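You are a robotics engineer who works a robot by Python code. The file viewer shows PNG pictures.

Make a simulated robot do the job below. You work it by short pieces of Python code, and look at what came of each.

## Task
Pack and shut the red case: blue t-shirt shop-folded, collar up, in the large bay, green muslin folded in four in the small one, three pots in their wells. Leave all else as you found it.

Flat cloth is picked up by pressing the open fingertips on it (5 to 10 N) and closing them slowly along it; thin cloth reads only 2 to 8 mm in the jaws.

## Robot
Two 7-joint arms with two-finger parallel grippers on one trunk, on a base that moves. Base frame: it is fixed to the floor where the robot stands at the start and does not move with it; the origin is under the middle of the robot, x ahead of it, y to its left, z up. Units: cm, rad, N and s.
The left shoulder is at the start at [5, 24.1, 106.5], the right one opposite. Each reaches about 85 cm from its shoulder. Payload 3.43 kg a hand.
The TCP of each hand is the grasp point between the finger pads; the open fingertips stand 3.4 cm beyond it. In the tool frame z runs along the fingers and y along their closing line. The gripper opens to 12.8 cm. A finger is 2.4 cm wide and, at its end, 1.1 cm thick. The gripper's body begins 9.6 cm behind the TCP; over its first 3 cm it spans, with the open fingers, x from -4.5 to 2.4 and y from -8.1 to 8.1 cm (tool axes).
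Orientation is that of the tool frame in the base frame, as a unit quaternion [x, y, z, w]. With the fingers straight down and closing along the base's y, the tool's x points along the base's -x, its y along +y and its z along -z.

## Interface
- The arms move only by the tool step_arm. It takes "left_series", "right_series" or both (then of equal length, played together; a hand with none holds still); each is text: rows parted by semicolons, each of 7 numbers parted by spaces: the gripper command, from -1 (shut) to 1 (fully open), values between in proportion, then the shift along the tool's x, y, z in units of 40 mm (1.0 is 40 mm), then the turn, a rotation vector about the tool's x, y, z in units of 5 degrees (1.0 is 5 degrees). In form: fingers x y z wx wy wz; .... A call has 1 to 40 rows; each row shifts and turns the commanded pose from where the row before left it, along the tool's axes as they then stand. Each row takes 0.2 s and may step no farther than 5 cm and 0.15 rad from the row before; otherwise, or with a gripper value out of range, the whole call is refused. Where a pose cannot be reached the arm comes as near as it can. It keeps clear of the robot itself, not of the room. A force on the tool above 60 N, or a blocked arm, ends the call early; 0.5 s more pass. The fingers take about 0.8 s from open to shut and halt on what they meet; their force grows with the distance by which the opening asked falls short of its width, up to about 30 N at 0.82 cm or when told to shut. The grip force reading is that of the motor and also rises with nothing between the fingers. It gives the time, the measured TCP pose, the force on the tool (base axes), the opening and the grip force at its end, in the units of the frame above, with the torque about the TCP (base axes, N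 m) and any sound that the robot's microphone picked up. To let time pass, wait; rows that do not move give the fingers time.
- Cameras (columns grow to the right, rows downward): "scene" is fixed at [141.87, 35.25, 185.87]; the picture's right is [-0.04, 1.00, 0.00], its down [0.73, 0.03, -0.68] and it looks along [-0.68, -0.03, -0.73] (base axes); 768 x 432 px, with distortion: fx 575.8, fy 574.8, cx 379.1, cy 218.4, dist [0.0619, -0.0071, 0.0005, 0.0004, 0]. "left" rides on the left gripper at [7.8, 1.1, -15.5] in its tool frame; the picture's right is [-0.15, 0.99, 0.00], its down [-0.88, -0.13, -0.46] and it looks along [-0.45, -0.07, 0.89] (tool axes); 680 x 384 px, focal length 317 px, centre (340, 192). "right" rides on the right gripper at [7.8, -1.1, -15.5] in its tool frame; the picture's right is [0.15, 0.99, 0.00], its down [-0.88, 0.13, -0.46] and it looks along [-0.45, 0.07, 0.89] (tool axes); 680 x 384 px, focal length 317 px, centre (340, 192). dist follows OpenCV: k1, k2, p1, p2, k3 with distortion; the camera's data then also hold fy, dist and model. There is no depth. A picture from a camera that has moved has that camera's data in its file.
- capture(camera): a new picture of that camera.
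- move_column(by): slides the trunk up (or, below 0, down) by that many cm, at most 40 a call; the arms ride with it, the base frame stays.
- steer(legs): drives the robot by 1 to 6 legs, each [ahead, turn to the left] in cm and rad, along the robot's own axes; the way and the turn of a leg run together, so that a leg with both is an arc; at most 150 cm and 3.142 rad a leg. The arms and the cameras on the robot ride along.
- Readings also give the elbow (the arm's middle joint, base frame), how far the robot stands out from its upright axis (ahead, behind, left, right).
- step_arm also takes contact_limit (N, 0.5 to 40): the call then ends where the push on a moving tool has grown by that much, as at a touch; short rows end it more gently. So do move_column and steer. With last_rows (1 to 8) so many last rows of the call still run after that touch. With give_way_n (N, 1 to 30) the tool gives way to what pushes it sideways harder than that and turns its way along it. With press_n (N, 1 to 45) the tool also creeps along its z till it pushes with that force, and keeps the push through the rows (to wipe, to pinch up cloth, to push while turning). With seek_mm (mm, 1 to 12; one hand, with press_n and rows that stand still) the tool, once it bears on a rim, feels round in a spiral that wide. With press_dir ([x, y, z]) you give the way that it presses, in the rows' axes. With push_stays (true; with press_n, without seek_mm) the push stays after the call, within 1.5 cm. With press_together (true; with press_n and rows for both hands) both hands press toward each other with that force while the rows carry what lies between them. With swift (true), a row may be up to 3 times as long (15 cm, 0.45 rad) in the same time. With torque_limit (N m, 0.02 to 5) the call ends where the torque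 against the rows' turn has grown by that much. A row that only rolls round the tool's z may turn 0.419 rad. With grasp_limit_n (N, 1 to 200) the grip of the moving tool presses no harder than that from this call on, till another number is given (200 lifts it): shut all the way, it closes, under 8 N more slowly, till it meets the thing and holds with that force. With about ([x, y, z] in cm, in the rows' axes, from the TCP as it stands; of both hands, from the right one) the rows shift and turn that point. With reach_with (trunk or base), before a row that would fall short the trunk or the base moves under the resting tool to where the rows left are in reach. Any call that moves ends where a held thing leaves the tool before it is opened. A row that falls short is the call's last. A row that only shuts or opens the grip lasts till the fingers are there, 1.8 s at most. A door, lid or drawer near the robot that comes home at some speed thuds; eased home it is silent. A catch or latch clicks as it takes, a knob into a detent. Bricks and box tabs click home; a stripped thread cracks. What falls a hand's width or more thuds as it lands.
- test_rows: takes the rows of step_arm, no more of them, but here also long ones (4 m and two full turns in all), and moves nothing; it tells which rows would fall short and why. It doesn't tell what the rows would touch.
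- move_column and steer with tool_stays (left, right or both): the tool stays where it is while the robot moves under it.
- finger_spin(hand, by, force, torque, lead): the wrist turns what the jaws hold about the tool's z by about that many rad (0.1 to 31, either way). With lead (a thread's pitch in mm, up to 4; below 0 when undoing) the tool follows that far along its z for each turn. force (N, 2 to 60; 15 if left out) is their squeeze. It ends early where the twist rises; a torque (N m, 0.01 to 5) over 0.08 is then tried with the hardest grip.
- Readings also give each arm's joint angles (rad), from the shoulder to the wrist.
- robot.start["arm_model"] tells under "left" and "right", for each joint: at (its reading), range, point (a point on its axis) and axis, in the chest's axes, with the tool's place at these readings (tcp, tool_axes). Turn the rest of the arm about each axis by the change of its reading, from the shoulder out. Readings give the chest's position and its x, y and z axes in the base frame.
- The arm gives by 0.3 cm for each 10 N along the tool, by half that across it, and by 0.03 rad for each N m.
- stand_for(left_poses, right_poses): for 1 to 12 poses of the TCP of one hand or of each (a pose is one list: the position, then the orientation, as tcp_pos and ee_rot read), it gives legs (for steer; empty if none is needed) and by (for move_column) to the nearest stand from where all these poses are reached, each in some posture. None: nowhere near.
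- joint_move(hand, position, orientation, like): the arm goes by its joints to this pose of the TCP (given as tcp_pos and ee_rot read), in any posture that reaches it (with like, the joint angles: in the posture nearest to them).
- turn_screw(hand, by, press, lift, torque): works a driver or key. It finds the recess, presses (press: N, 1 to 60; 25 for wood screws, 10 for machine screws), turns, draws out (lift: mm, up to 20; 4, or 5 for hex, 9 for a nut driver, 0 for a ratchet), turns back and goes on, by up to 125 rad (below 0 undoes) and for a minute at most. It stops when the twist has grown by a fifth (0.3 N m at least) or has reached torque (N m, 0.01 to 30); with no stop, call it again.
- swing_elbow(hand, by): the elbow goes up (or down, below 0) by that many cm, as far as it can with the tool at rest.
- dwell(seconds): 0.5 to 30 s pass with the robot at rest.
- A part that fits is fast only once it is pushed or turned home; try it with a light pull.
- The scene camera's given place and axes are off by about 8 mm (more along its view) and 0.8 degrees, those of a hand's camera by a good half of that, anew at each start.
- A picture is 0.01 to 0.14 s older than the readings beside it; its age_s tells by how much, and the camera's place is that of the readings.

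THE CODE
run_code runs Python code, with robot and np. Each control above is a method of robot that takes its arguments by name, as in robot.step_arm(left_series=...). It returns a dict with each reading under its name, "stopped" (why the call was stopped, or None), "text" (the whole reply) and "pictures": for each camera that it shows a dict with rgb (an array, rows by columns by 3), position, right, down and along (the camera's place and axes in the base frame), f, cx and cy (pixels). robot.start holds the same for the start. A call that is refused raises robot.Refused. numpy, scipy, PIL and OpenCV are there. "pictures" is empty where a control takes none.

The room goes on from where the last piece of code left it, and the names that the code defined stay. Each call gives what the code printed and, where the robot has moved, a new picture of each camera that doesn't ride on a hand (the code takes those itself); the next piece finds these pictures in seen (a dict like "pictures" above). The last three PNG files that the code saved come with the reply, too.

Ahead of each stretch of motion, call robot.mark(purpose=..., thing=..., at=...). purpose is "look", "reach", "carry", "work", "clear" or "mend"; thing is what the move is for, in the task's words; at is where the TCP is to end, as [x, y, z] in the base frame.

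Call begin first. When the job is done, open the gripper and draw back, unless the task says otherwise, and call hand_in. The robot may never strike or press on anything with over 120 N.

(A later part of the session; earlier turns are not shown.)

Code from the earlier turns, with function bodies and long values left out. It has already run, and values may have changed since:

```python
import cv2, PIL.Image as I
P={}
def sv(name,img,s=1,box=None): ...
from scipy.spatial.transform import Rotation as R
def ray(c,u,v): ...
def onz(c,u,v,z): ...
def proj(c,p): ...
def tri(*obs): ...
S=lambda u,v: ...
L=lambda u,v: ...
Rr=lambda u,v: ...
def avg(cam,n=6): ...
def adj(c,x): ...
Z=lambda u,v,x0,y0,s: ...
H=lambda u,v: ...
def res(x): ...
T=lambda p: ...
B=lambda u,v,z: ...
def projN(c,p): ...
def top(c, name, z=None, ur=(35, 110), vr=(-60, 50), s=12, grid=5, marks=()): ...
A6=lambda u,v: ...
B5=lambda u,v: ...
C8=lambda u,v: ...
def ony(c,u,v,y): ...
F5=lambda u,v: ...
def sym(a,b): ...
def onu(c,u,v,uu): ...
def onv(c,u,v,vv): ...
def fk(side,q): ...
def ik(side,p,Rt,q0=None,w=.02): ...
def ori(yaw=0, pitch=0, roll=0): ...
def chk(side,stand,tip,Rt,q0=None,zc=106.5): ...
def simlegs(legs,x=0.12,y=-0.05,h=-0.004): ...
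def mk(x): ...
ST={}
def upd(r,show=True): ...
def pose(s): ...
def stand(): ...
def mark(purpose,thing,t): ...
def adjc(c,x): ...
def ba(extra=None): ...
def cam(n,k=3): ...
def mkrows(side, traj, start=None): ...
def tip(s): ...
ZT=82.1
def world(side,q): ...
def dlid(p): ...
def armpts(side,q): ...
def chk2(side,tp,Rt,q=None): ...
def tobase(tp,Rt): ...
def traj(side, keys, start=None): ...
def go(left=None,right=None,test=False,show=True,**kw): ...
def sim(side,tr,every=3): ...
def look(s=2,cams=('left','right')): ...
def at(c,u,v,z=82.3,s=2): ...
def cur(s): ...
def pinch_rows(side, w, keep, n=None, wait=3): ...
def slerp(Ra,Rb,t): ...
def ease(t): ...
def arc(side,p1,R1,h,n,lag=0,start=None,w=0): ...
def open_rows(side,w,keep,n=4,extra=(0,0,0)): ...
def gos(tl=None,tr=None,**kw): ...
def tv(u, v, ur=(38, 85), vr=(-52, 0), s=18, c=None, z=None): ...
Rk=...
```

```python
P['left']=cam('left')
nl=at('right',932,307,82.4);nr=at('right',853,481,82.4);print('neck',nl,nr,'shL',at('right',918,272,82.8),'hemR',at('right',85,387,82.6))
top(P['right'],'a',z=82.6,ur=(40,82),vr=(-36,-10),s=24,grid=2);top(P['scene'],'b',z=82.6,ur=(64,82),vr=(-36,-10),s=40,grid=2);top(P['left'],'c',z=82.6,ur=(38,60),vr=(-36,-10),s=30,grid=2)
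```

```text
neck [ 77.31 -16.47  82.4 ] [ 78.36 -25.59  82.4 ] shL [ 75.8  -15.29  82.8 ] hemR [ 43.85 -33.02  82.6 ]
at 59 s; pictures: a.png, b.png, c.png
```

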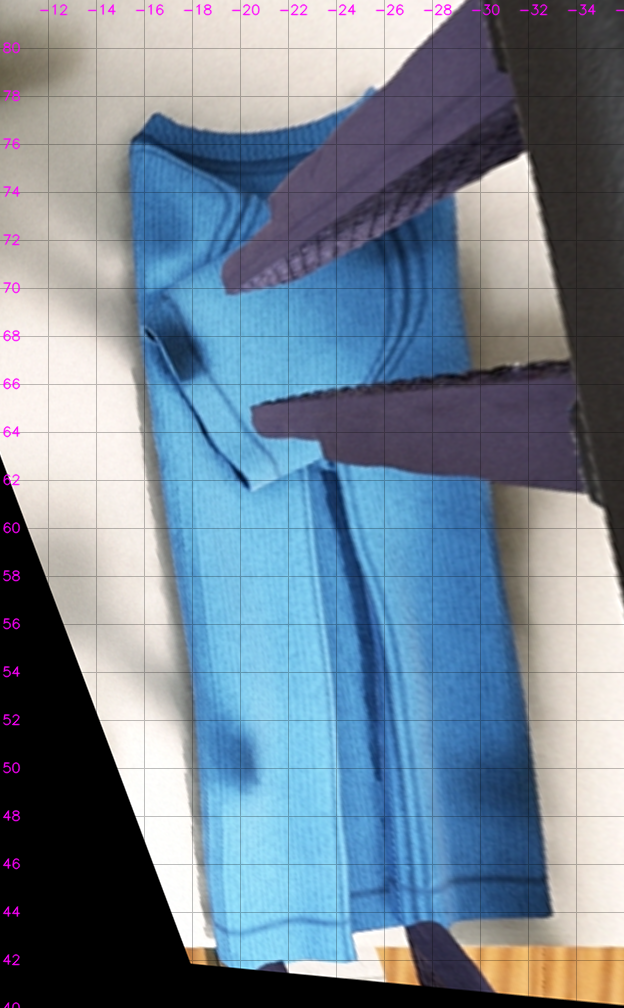

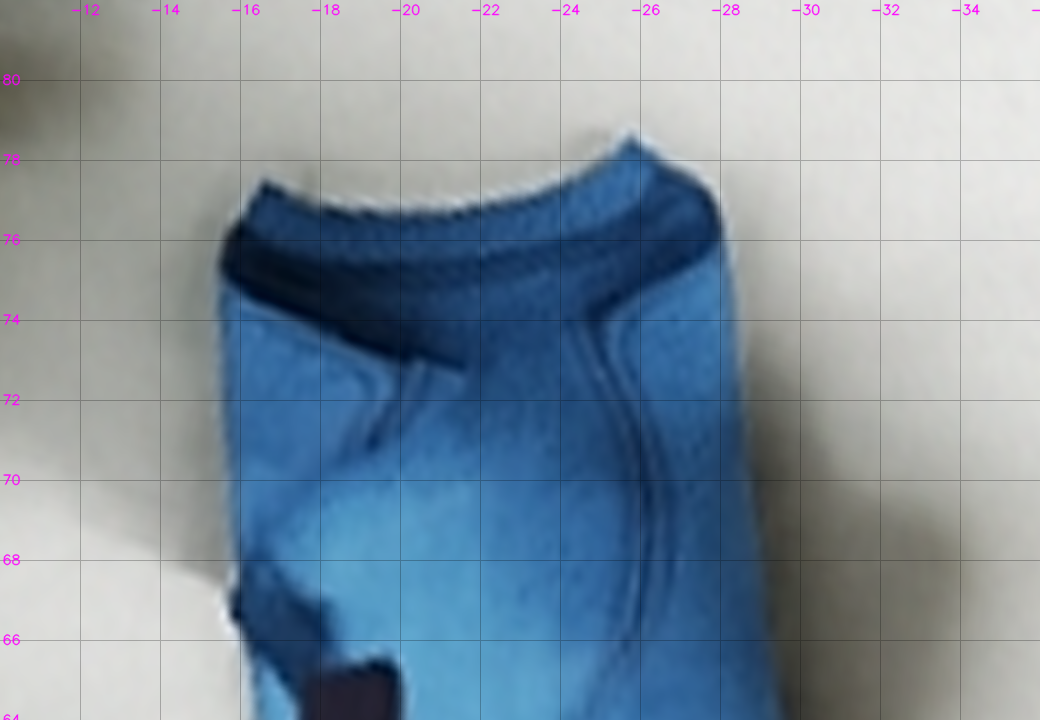

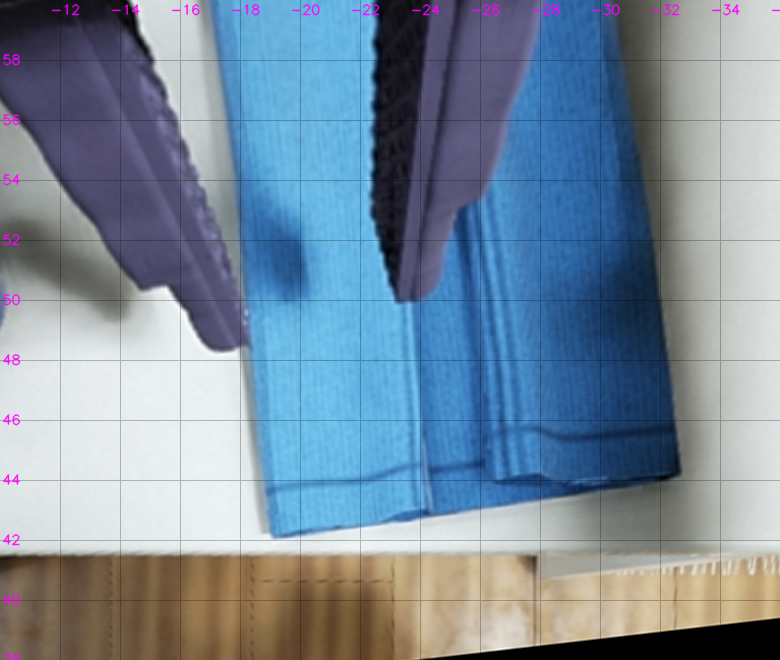

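```python
SA=7.7;Rs=R.from_euler('z',SA,degrees=True).as_matrix();SO=np.array([43.05,-25.8,0])
sp=lambda a,b,z:SO+Rs@np.array([a,b,z])
RO=25
def so(side,pitch=0,ro=None):
    ro=RO if ro is None else ro;s=1 if side=='left' else -1
    return Rs@R.from_euler('y',-pitch,degrees=True).as_matrix()@ori(90*s,0,-ro*s)
Lk=[(7,(55,-15,91),ori(52,0,-14),3.3),(13,sp(27,5.5,88.5),Rs@ori(84,0,-24),3.3),(17,sp(31.35,3.7,85.2),so('left'),3.3)]
Rk=[(7,(72,-26,88.5),Rs@ori(-88,0,16),3.3),(13,sp(31.35,-4.8,86.5),so('right'),3.3),(17,sp(31.35,-4.4,85.2),so('right'),3.3)]
def Fk(side,b): return [(19,sp(31.35,b,82.8),so(side),3.3),(21,sp(30.1,b,82.8),so(side),0),(27,sp(19,b,93),so(side,5),0),(33,sp(5.7,b,84.5),so(side,15),0),(38,sp(-1,b,84.5),so(side,-5),3)]
tl=traj('left',Lk+Fk('left',3.5));tr_=traj('right',Rk+Fk('right',-4.2))
go(tl,tr_,test=True);print(sim('left',tl,6));print(sim('right',tr_,6))
```

```text
right hand would fall short: row 34 (row 34: joint 4 at its end (1 is at the shoulder); short by 0.7 cm and 0.017 rad; another posture of the arm reaches the last pose; with reach_with the robot looks for a place from which the rows are in reach)
left 0 [ 48.13 -20.67  90.02] [ 1.69  0.21 -1.53  1.97 -1.43  1.58 -1.11] 0.0 [ 51.45   9.51 116.19] [23.   41.87]
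left 6 [ 55. -15.  91.] [ 1.62  0.59 -1.47  1.99 -1.44  1.43 -0.85] 0.0 [ 47.52  20.48 114.03] [11.81 36.75]
left 12 [ 69.07 -16.73  88.5 ] [ 1.52  0.49 -1.47  1.49 -1.43  1.27 -0.59] 0.0 [ 49.03  17.72 111.14] [14.01 37.55]
left 18 [ 73.65 -18.13  82.8 ] [ 1.42  0.36 -1.49  1.21 -1.44  1.19 -0.67] 0.0 [ 50.31  13.85 108.29] [17.29 37.44]
left 24 [ 65.66 -19.21  90.36] [ 1.55  0.51 -1.47  1.68 -1.49  1.23 -0.31] 0.0 [ 48.77  18.31 112.15] [13.61 40.02]
left 30 [ 52.22 -21.03  86.7 ] [ 1.51  0.55 -1.59  2.31 -1.99  1.21  0.31] 0.0 [ 48.1   19.49 110.87] [12.22 41.61]
left 36 [ 42.02 -22.41  84.5 ] [ 1.4   0.51 -1.57  2.4  -1.88  1.21  0.46] 0.0 [ 48.32  18.38 107.71] [12.73 41.84]
left 37 [ 41.59 -22.47  84.5 ] [ 1.39  0.52 -1.56  2.38 -1.84  1.19  0.44] 0.0 [ 48.2   18.56 107.52] [12.52 41.75]
[11.38 36.75]
right 0 [ 67.16 -19.78  88.  ] [ 1.74  0.16 -1.74  1.29 -1.36  1.47 -0.65] 0.0 [ 52.66 -46.33 117.32] [51.96 41.77]
right 6 [ 72.  -26.   88.5] [ 1.65  0.42 -1.65  1.24 -1.27  1.38 -0.93] 0.0 [ 51.31 -54.18 114.71] [64.85 52.73]
right 12 [ 74.76 -26.36  86.5 ] [ 1.55  0.43 -1.58  1.06 -1.19  1.33 -1.1 ] 0.0 [ 51.32 -54.37 111.85] [68.44 53.38]
right 18 [ 74.68 -25.76  82.8 ] [ 1.49  0.41 -1.6   1.05 -1.21  1.27 -1.12] 0.0 [ 51.42 -53.83 110.07] [67.18 53.1 ]
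right 24 [ 66.69 -26.84  90.36] [ 1.63  0.68 -1.59  1.6  -1.24  1.25 -0.82] 0.0 [ 47.76 -61.32 114.01] [69.76 53.83]
right 30 [ 53.25 -28.66  86.7 ] [ 1.59  1.04 -1.67  2.34 -1.66  1.02 -0.42] 0.0 [ 40.1  -69.22 112.59] [71.34 55.65]
right 32 [ 49.26 -29.2   84.5 ] [ 0.29  0.46 -0.3   2.46 -2.12  1.96 -0.74] 0.73 [ 32.27 -56.87  86.15] [71.54 56.13]
right 33 [ 47.52 -29.43  84.5 ] [ 0.31  0.5  -0.32  2.46 -2.04  1.96 -0.68] 1.34 [ 32.65 -57.95  86.86] [71.66 56.28]
right 34 [ 45.74 -29.67  84.5 ] [ 0.35  0.55 -0.36  2.46 -1.94  1.96 -0.58] 1.17 [ 33.35 -59.2   87.9 ] [71.64 56.57]
right 35 [ 44.17 -29.89  84.5 ] [ 0.38  0.59 -0.39  2.46 -1.85  1.96 -0.49] 0.59 [ 33.88 -60.16  88.77] [71.57 56.93]
right 36 [ 43.05 -30.04  84.5 ] [ 0.4   0.61 -0.41  2.46 -1.79  1.96 -0.42] 0.0 [ 34.15 -60.71  89.31] [71.52 57.22]
right 37 [ 42.62 -30.1   84.5 ] [ 0.41  0.62 -0.42  2.44 -1.75  1.96 -0.4 ] 0.0 [ 34.43 -60.87  89.57] [71.45 57.3 ]
[51.96 41.77]
at 59 s; pictures: scene
```

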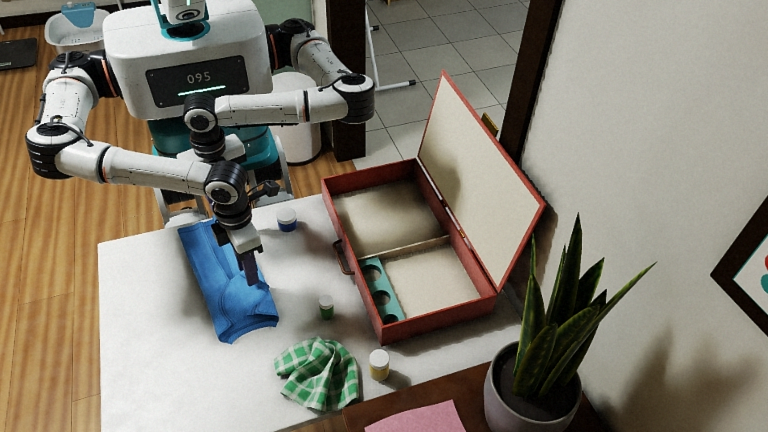

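```python
mark('reach','blue t-shirt',tuple(sp(31.35,5.1,88.3)))
r=gos(traj('left',Lk),traj('right',Rk))
look()
def dots(side,img=None,z=82.4,s=2):
    p,Rm=cur(side);w=ST[side+'_width'];im=cv2.resize(P[side]['rgb'],None,fx=s,fy=s,interpolation=cv2.INTER_CUBIC)
    for x in(-1,1):
        for y in(-w/2,w/2):
            q=p+Rm@np.array([x,y,0]);q[2]=z;uv=(proj(P[side],B(*q))+.5)*s;cv2.circle(im,(int(uv[0]),int(uv[1])),3,(255,255,0),-1)
    sv(side,im)
dots('left');dots('right')
```

```text
t 62.4 stopped: None
left tip [ 73.69 -17.99  85.35] z [ 0.05 -0.42 -0.91] w 3.51 g 0.1 F [-0.48 -0.67 -2.1 ] q [ 1.45  0.37 -1.46  1.23 -1.44  1.24 -0.65] el [ 50.47  14.04 109.4 ]
right tip [ 74.73 -26.02  85.2 ] z [-0.05  0.42 -0.91] w 3.54 g 0.0 F [-1.06 -1.84  1.9 ] q [ 1.52  0.41 -1.58  1.06 -1.21  1.31 -1.11] el [ 51.33 -54.11 111.2 ]
  | left joints allow a turn about the tool's z of: [2.269, -3.665]
  | right joints allow a turn about the tool's z of: [4.363, -1.92]
at 62 s; pictures: scene, left.png, right.png
```

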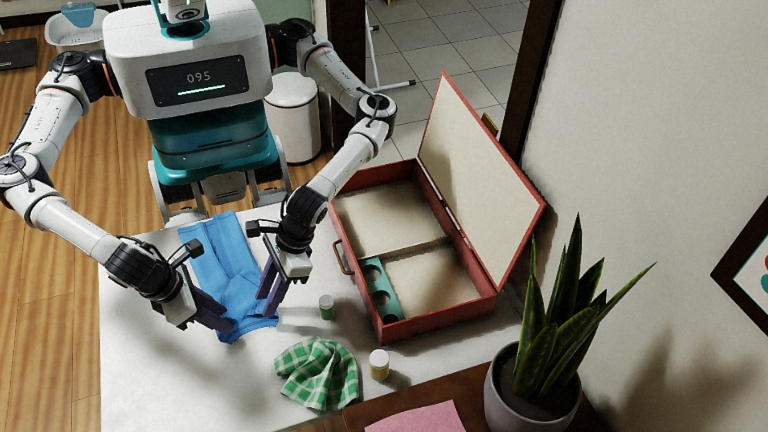

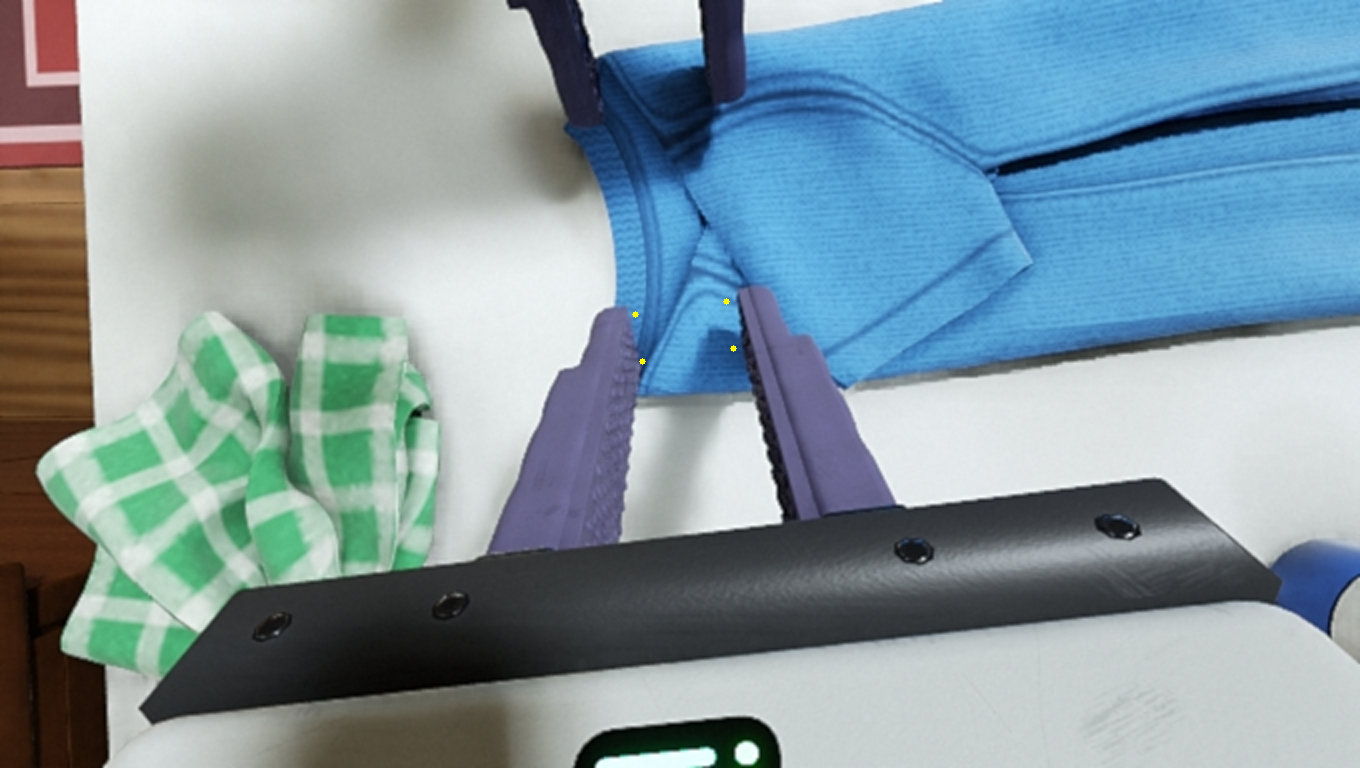

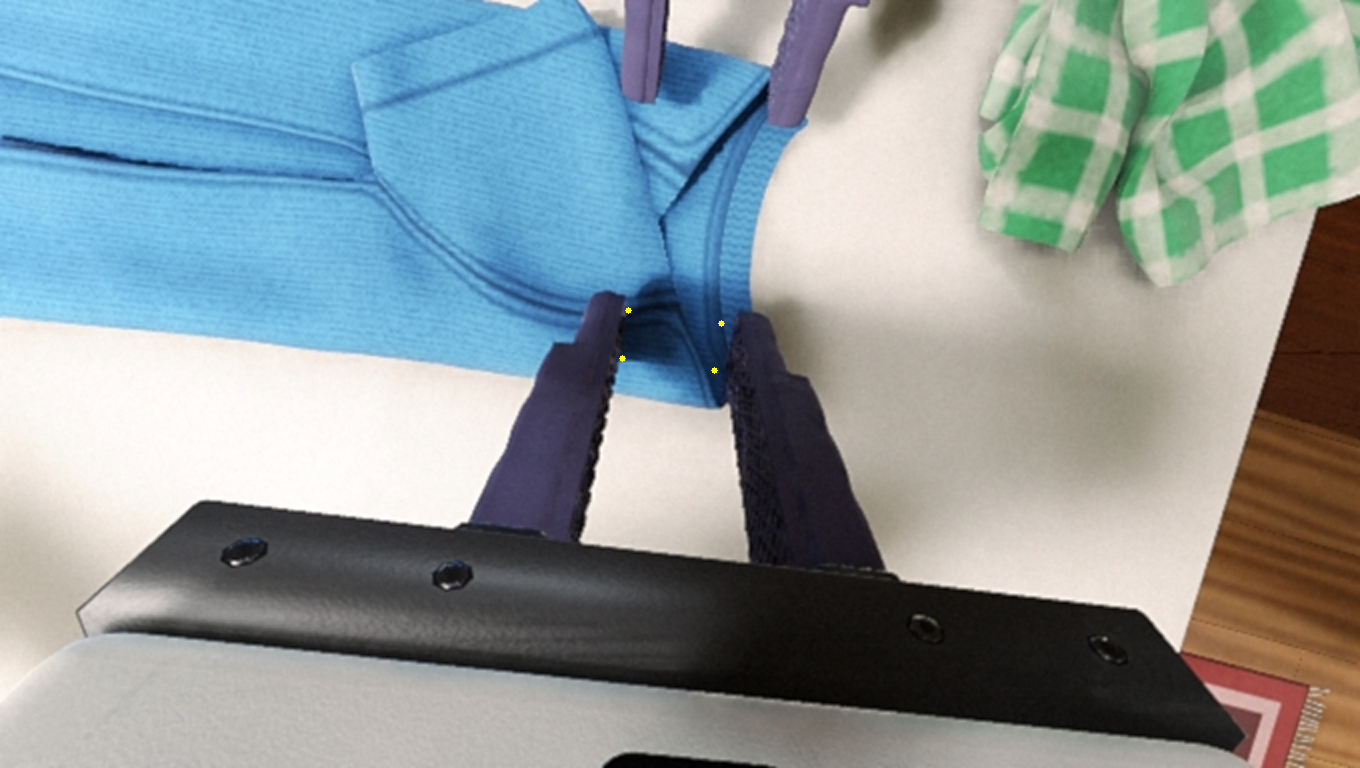

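```python
r=gos(traj('left',[(4,sp(31.25,3.7,83.4),so('left',-2),3.5)]),traj('right',[(4,sp(31.25,-4.5,83.4),so('right',-2),3.5)]),show=False)
mark('work','blue t-shirt',tuple(sp(29.9,5.1,86)))
pd=[-float(np.sin(np.radians(RO))),0,float(np.cos(np.radians(RO)))]
r=go(pinch_rows('left',3.5,1,8,2),pinch_rows('right',3.5,-1,8,2),press_n=8,press_dir=pd)
look()
```

```text
t 71.6 stopped: None
left tip [ 72.14 -18.21  82.84] z [ 0.04 -0.43 -0.9 ] w 0.52 g 5.7 F [4.01 0.88 7.6 ] q [ 1.4   0.39 -1.48  1.28 -1.46  1.2  -0.62] el [ 50.    14.77 107.9 ]
right tip [ 73.17 -26.16  82.83] z [-0.08  0.43 -0.9 ] w 0.49 g 6.9 F [ 0.21 -0.84  8.2 ] q [ 1.48  0.44 -1.58  1.09 -1.21  1.29 -1.09] el [ 51.03 -54.86 109.8 ]
  | left joints allow a turn about the tool's z of: [2.269, -3.665]
  | right joints allow a turn about the tool's z of: [4.363, -1.92]
at 72 s; pictures: scene, left.png, right.png
```

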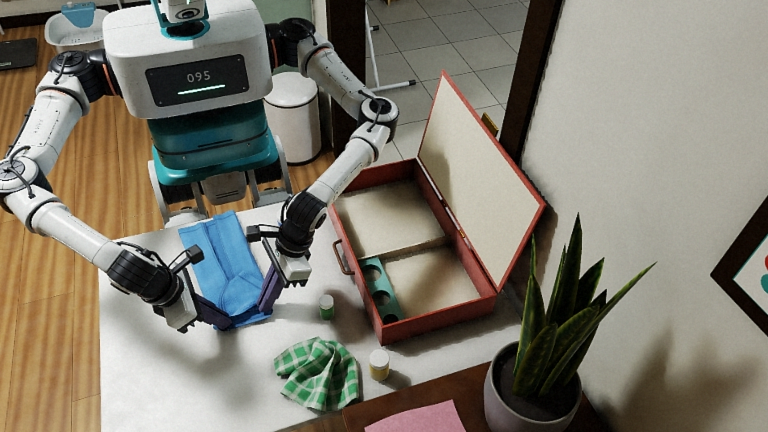

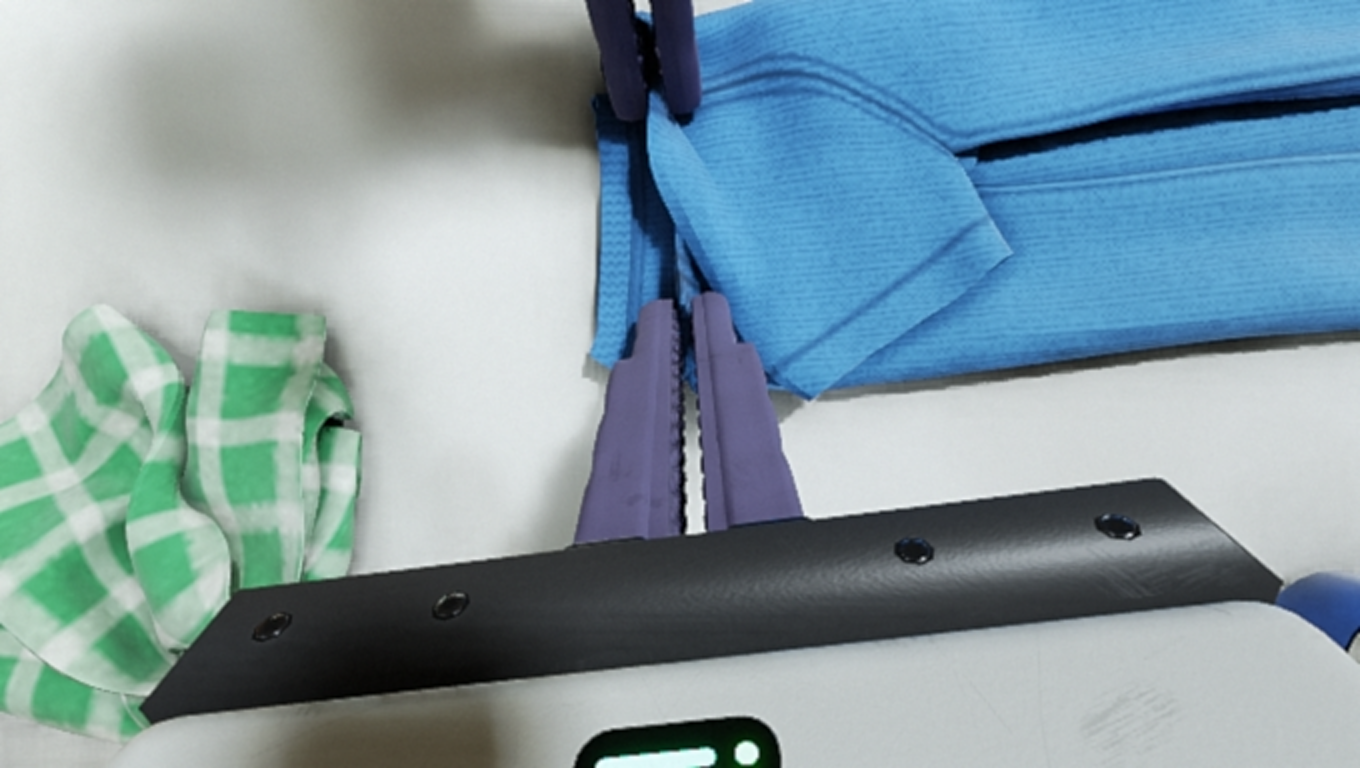

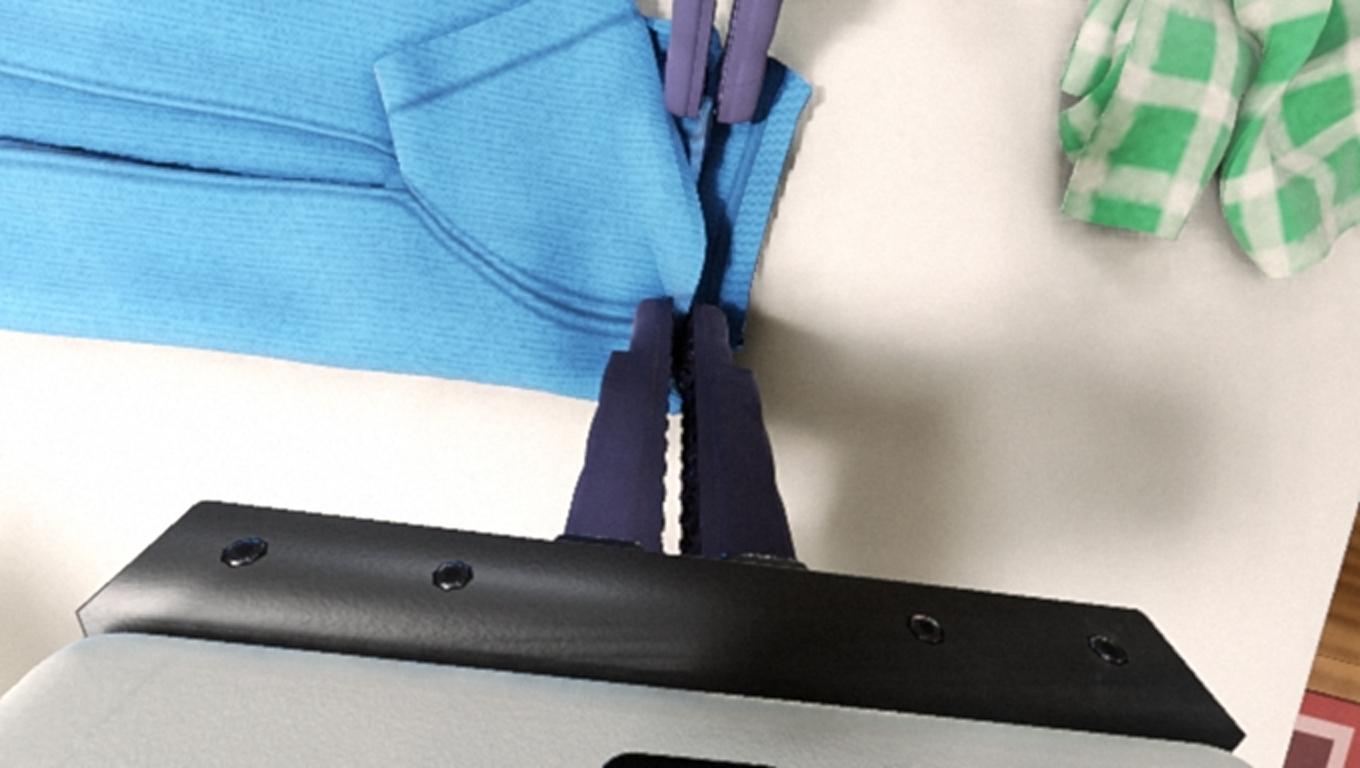

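```python
mark('work','blue t-shirt',tuple(sp(5.7,5,87.5)))
FL=arc('left',sp(5.9,3.7+.3,84.8),so('left',12),8.8,22);FR=arc('right',sp(5.9,-4.5+.3,84.8),so('right',12),8.8,22)
go(FL,FR,test=True)
r=gos(FL[:11],FR[:11])
look();P['scene']=cam('scene');sv('a',P['scene'],5,(130,180,330,370))
```

```text
every row is in reach
t 74.3 stopped: None
left tip [ 60.23 -19.59  92.01] z [ 0.13 -0.41 -0.9 ] w 0.47 g 4.7 F [ 1.21 -0.48 -2.4 ] q [ 1.57  0.58 -1.44  1.94 -1.57  1.25 -0.11] el [ 47.99  19.97 112.8 ]
right tip [ 61.33 -27.72  92.25] z [ 0.02  0.43 -0.9 ] w 0.47 g 6.4 F [ 2.62 -1.8   1.  ] q [ 1.65  0.81 -1.54  1.87 -1.3   1.24 -0.66] el [ 45.05 -64.75 114.4 ]
  | left joints allow a turn about the tool's z of: [2.793, -3.142]
  | right joints allow a turn about the tool's z of: [4.189, -2.269]
at 75 s; pictures: scene, left.png, right.png, a.png
```

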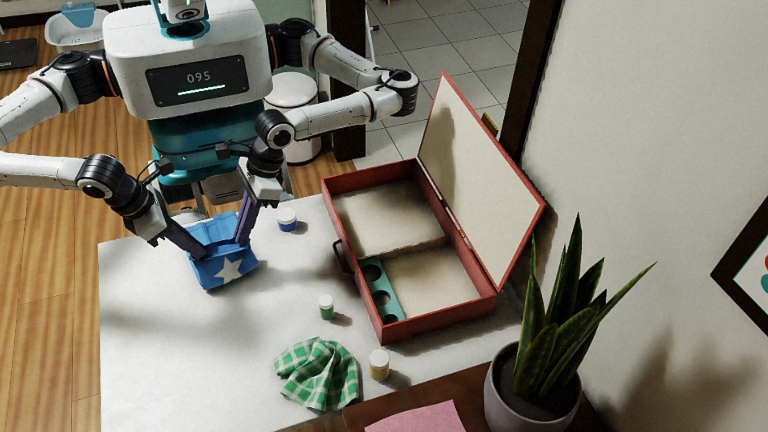

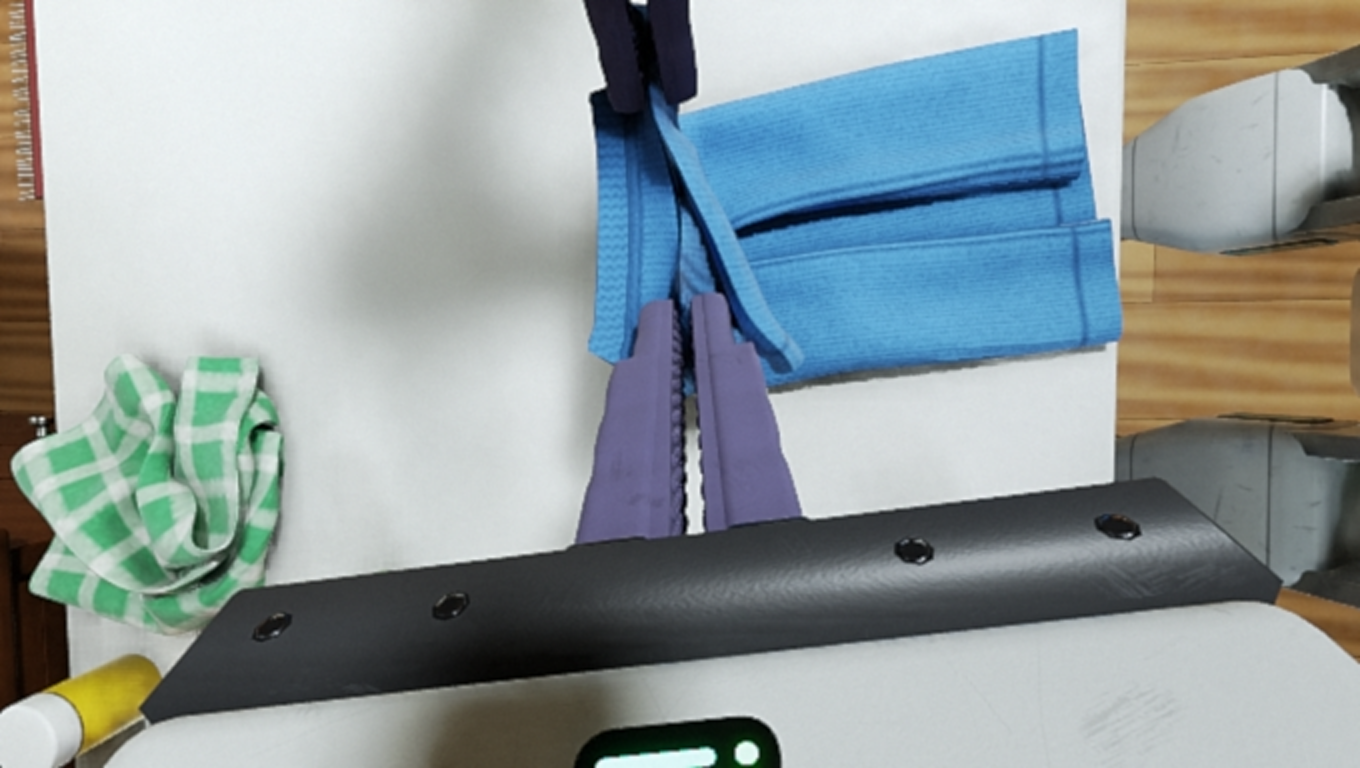

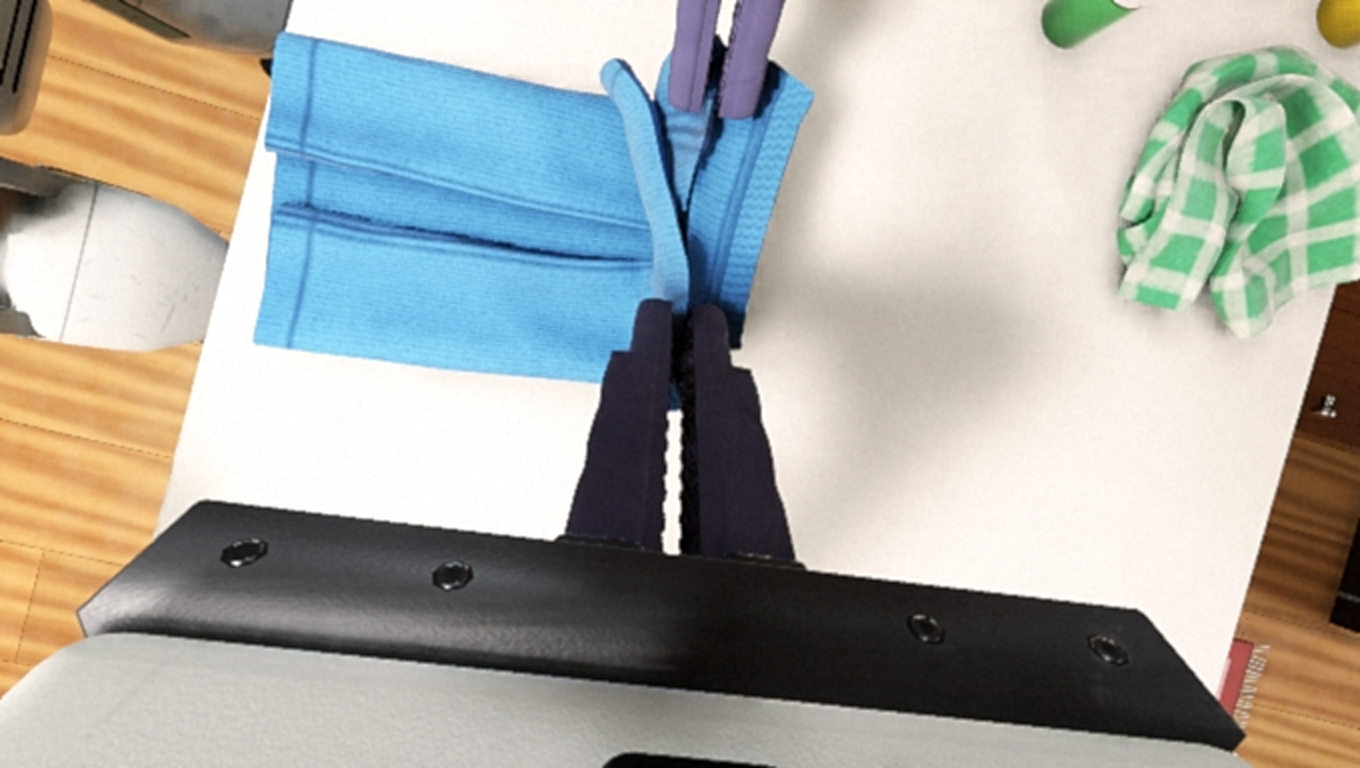

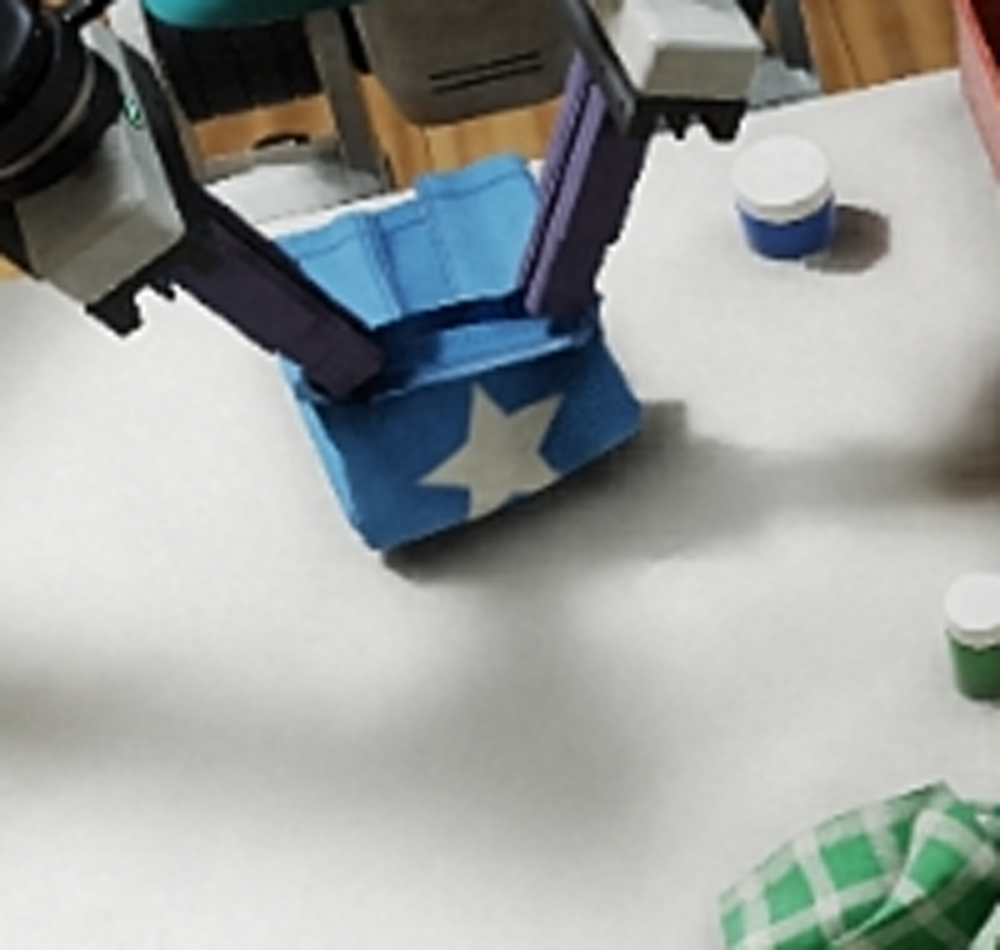

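```python
r=gos(FL[11:],FR[11:])
look();P['scene']=cam('scene');sv('a',P['scene'],5,(130,150,330,340))
```

```text
t 77.1 stopped: None
left tip [ 48.31 -20.99  84.84] z [ 0.24 -0.39 -0.89] w 0.47 g 4.6 F [ 0.04 -2.06 -1.1 ] q [ 1.48  0.54 -1.64  2.41 -2.08  1.24  0.44] el [ 48.43  18.93 109.8 ]
right tip [ 49.4  -29.26  84.79] z [ 0.13  0.44 -0.89] w 0.47 g 7.3 F [ 1.5  -0.28  2.4 ] q [ 1.53  1.09 -1.7   2.46 -1.77  1.01 -0.35] el [ 38.66 -70.27 111.6 ]
  | left joints allow a turn about the tool's z of: [4.887, -3.142]
  | right joints allow a turn about the tool's z of: [3.316, -2.618]
at 77 s; pictures: scene, left.png, right.png, a.png
```

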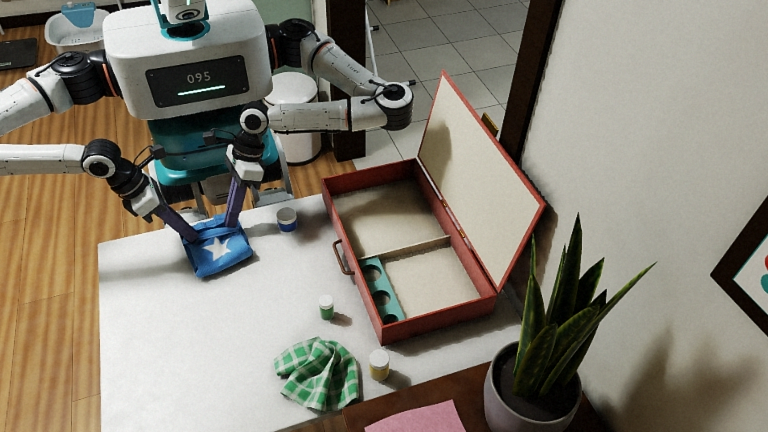

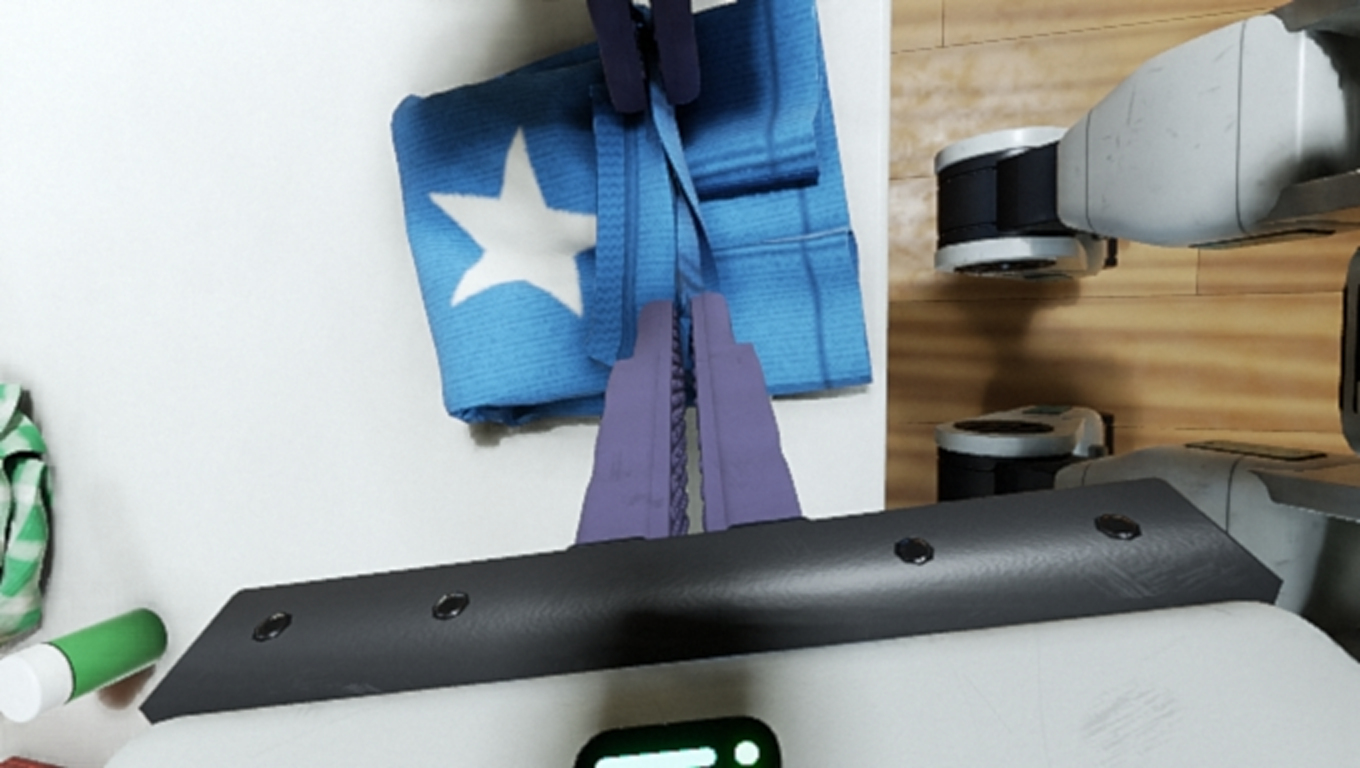

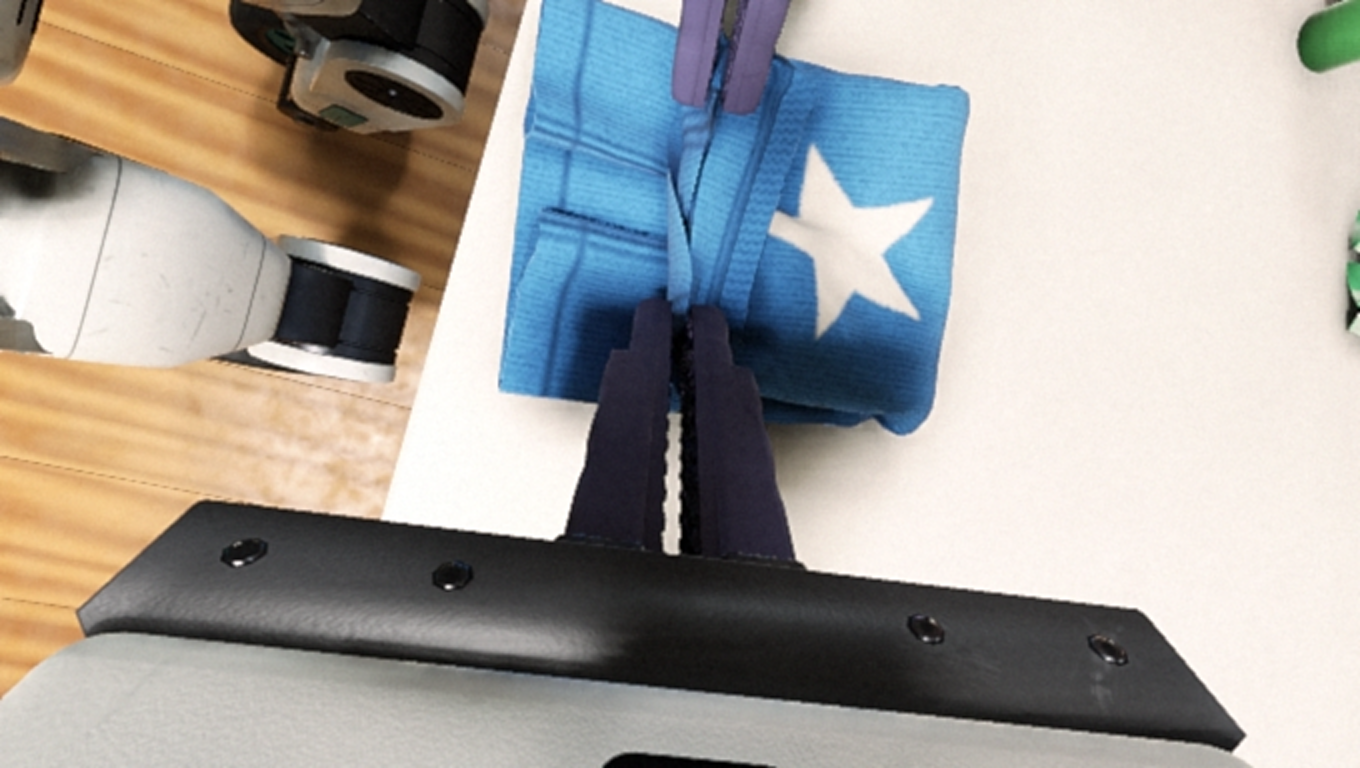

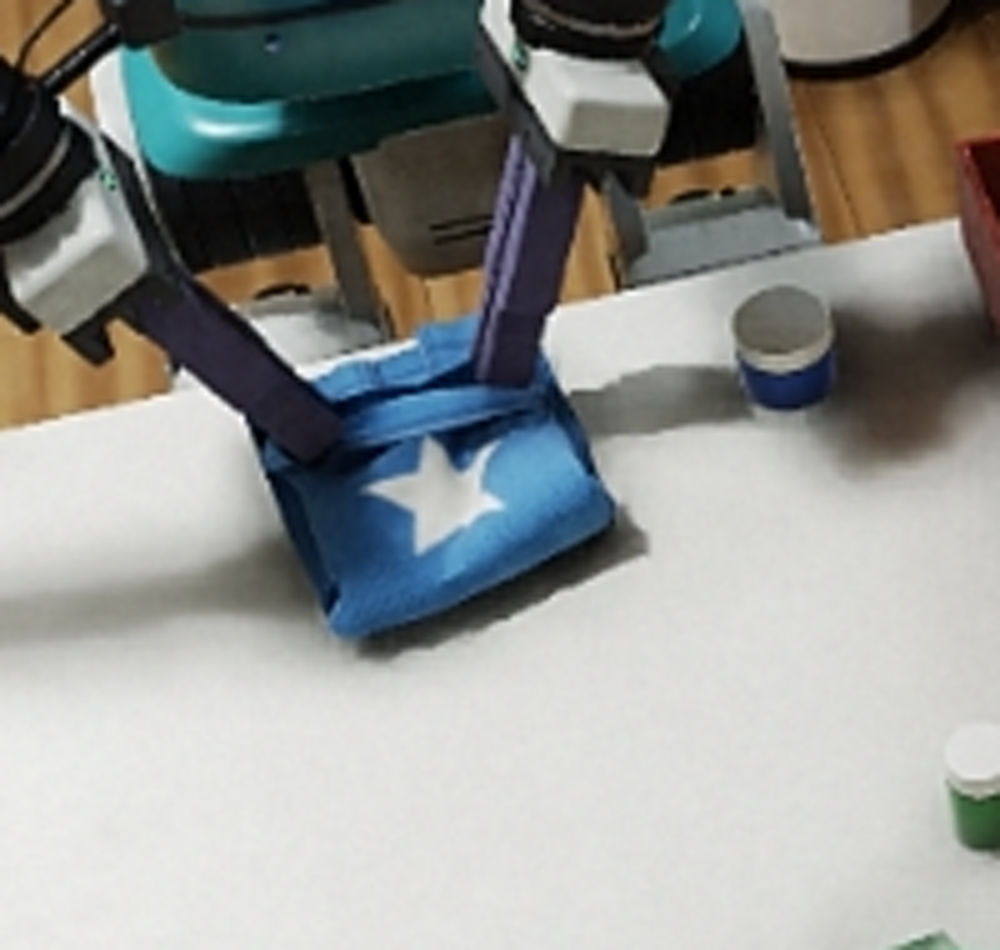

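```python
mark('clear','blue t-shirt',tuple(sp(5,5,88)))
tl=traj('left',[(2,sp(5.3,4.0,84.7),so('left',9),0)]);tr_=traj('right',[(2,sp(5.3,-4.2,84.7),so('right',9),0)])
tl+=traj('left',[(5,sp(6.3,4.0,85.1),so('left',7),4.4)],start=(tl[-1][0],tl[-1][1],.4));tr_+=traj('right',[(5,sp(6.3,-4.2,85.1),so('right',7),4.4)],start=(tr_[-1][0],tr_[-1][1],.4))
r=gos(tl,tr_)
look();P['scene']=cam('scene');sv('a',P['scene'],8,(160,190,280,300))
```

```text
t 79.0 stopped: None
left tip [ 48.77 -21.04  85.11] z [ 0.18 -0.4  -0.9 ] w 4.37 g 0.0 F [-0.74  0.3  -1.5 ] q [ 1.48  0.56 -1.61  2.35 -1.97  1.2   0.36] el [ 48.06  19.62 109.9 ]
right tip [ 49.9  -29.09  85.13] z [ 0.05  0.44 -0.9 ] w 4.37 g 0.1 F [-2.19 -2.79 -1.  ] q [ 1.54  1.04 -1.67  2.36 -1.61  1.04 -0.41] el [ 39.71 -69.51 111.9 ]
  | left joints allow a turn about the tool's z of: [4.712, -3.142]
  | right joints allow a turn about the tool's z of: [3.316, -2.618]
at 79 s; pictures: scene, left.png, right.png, a.png
```

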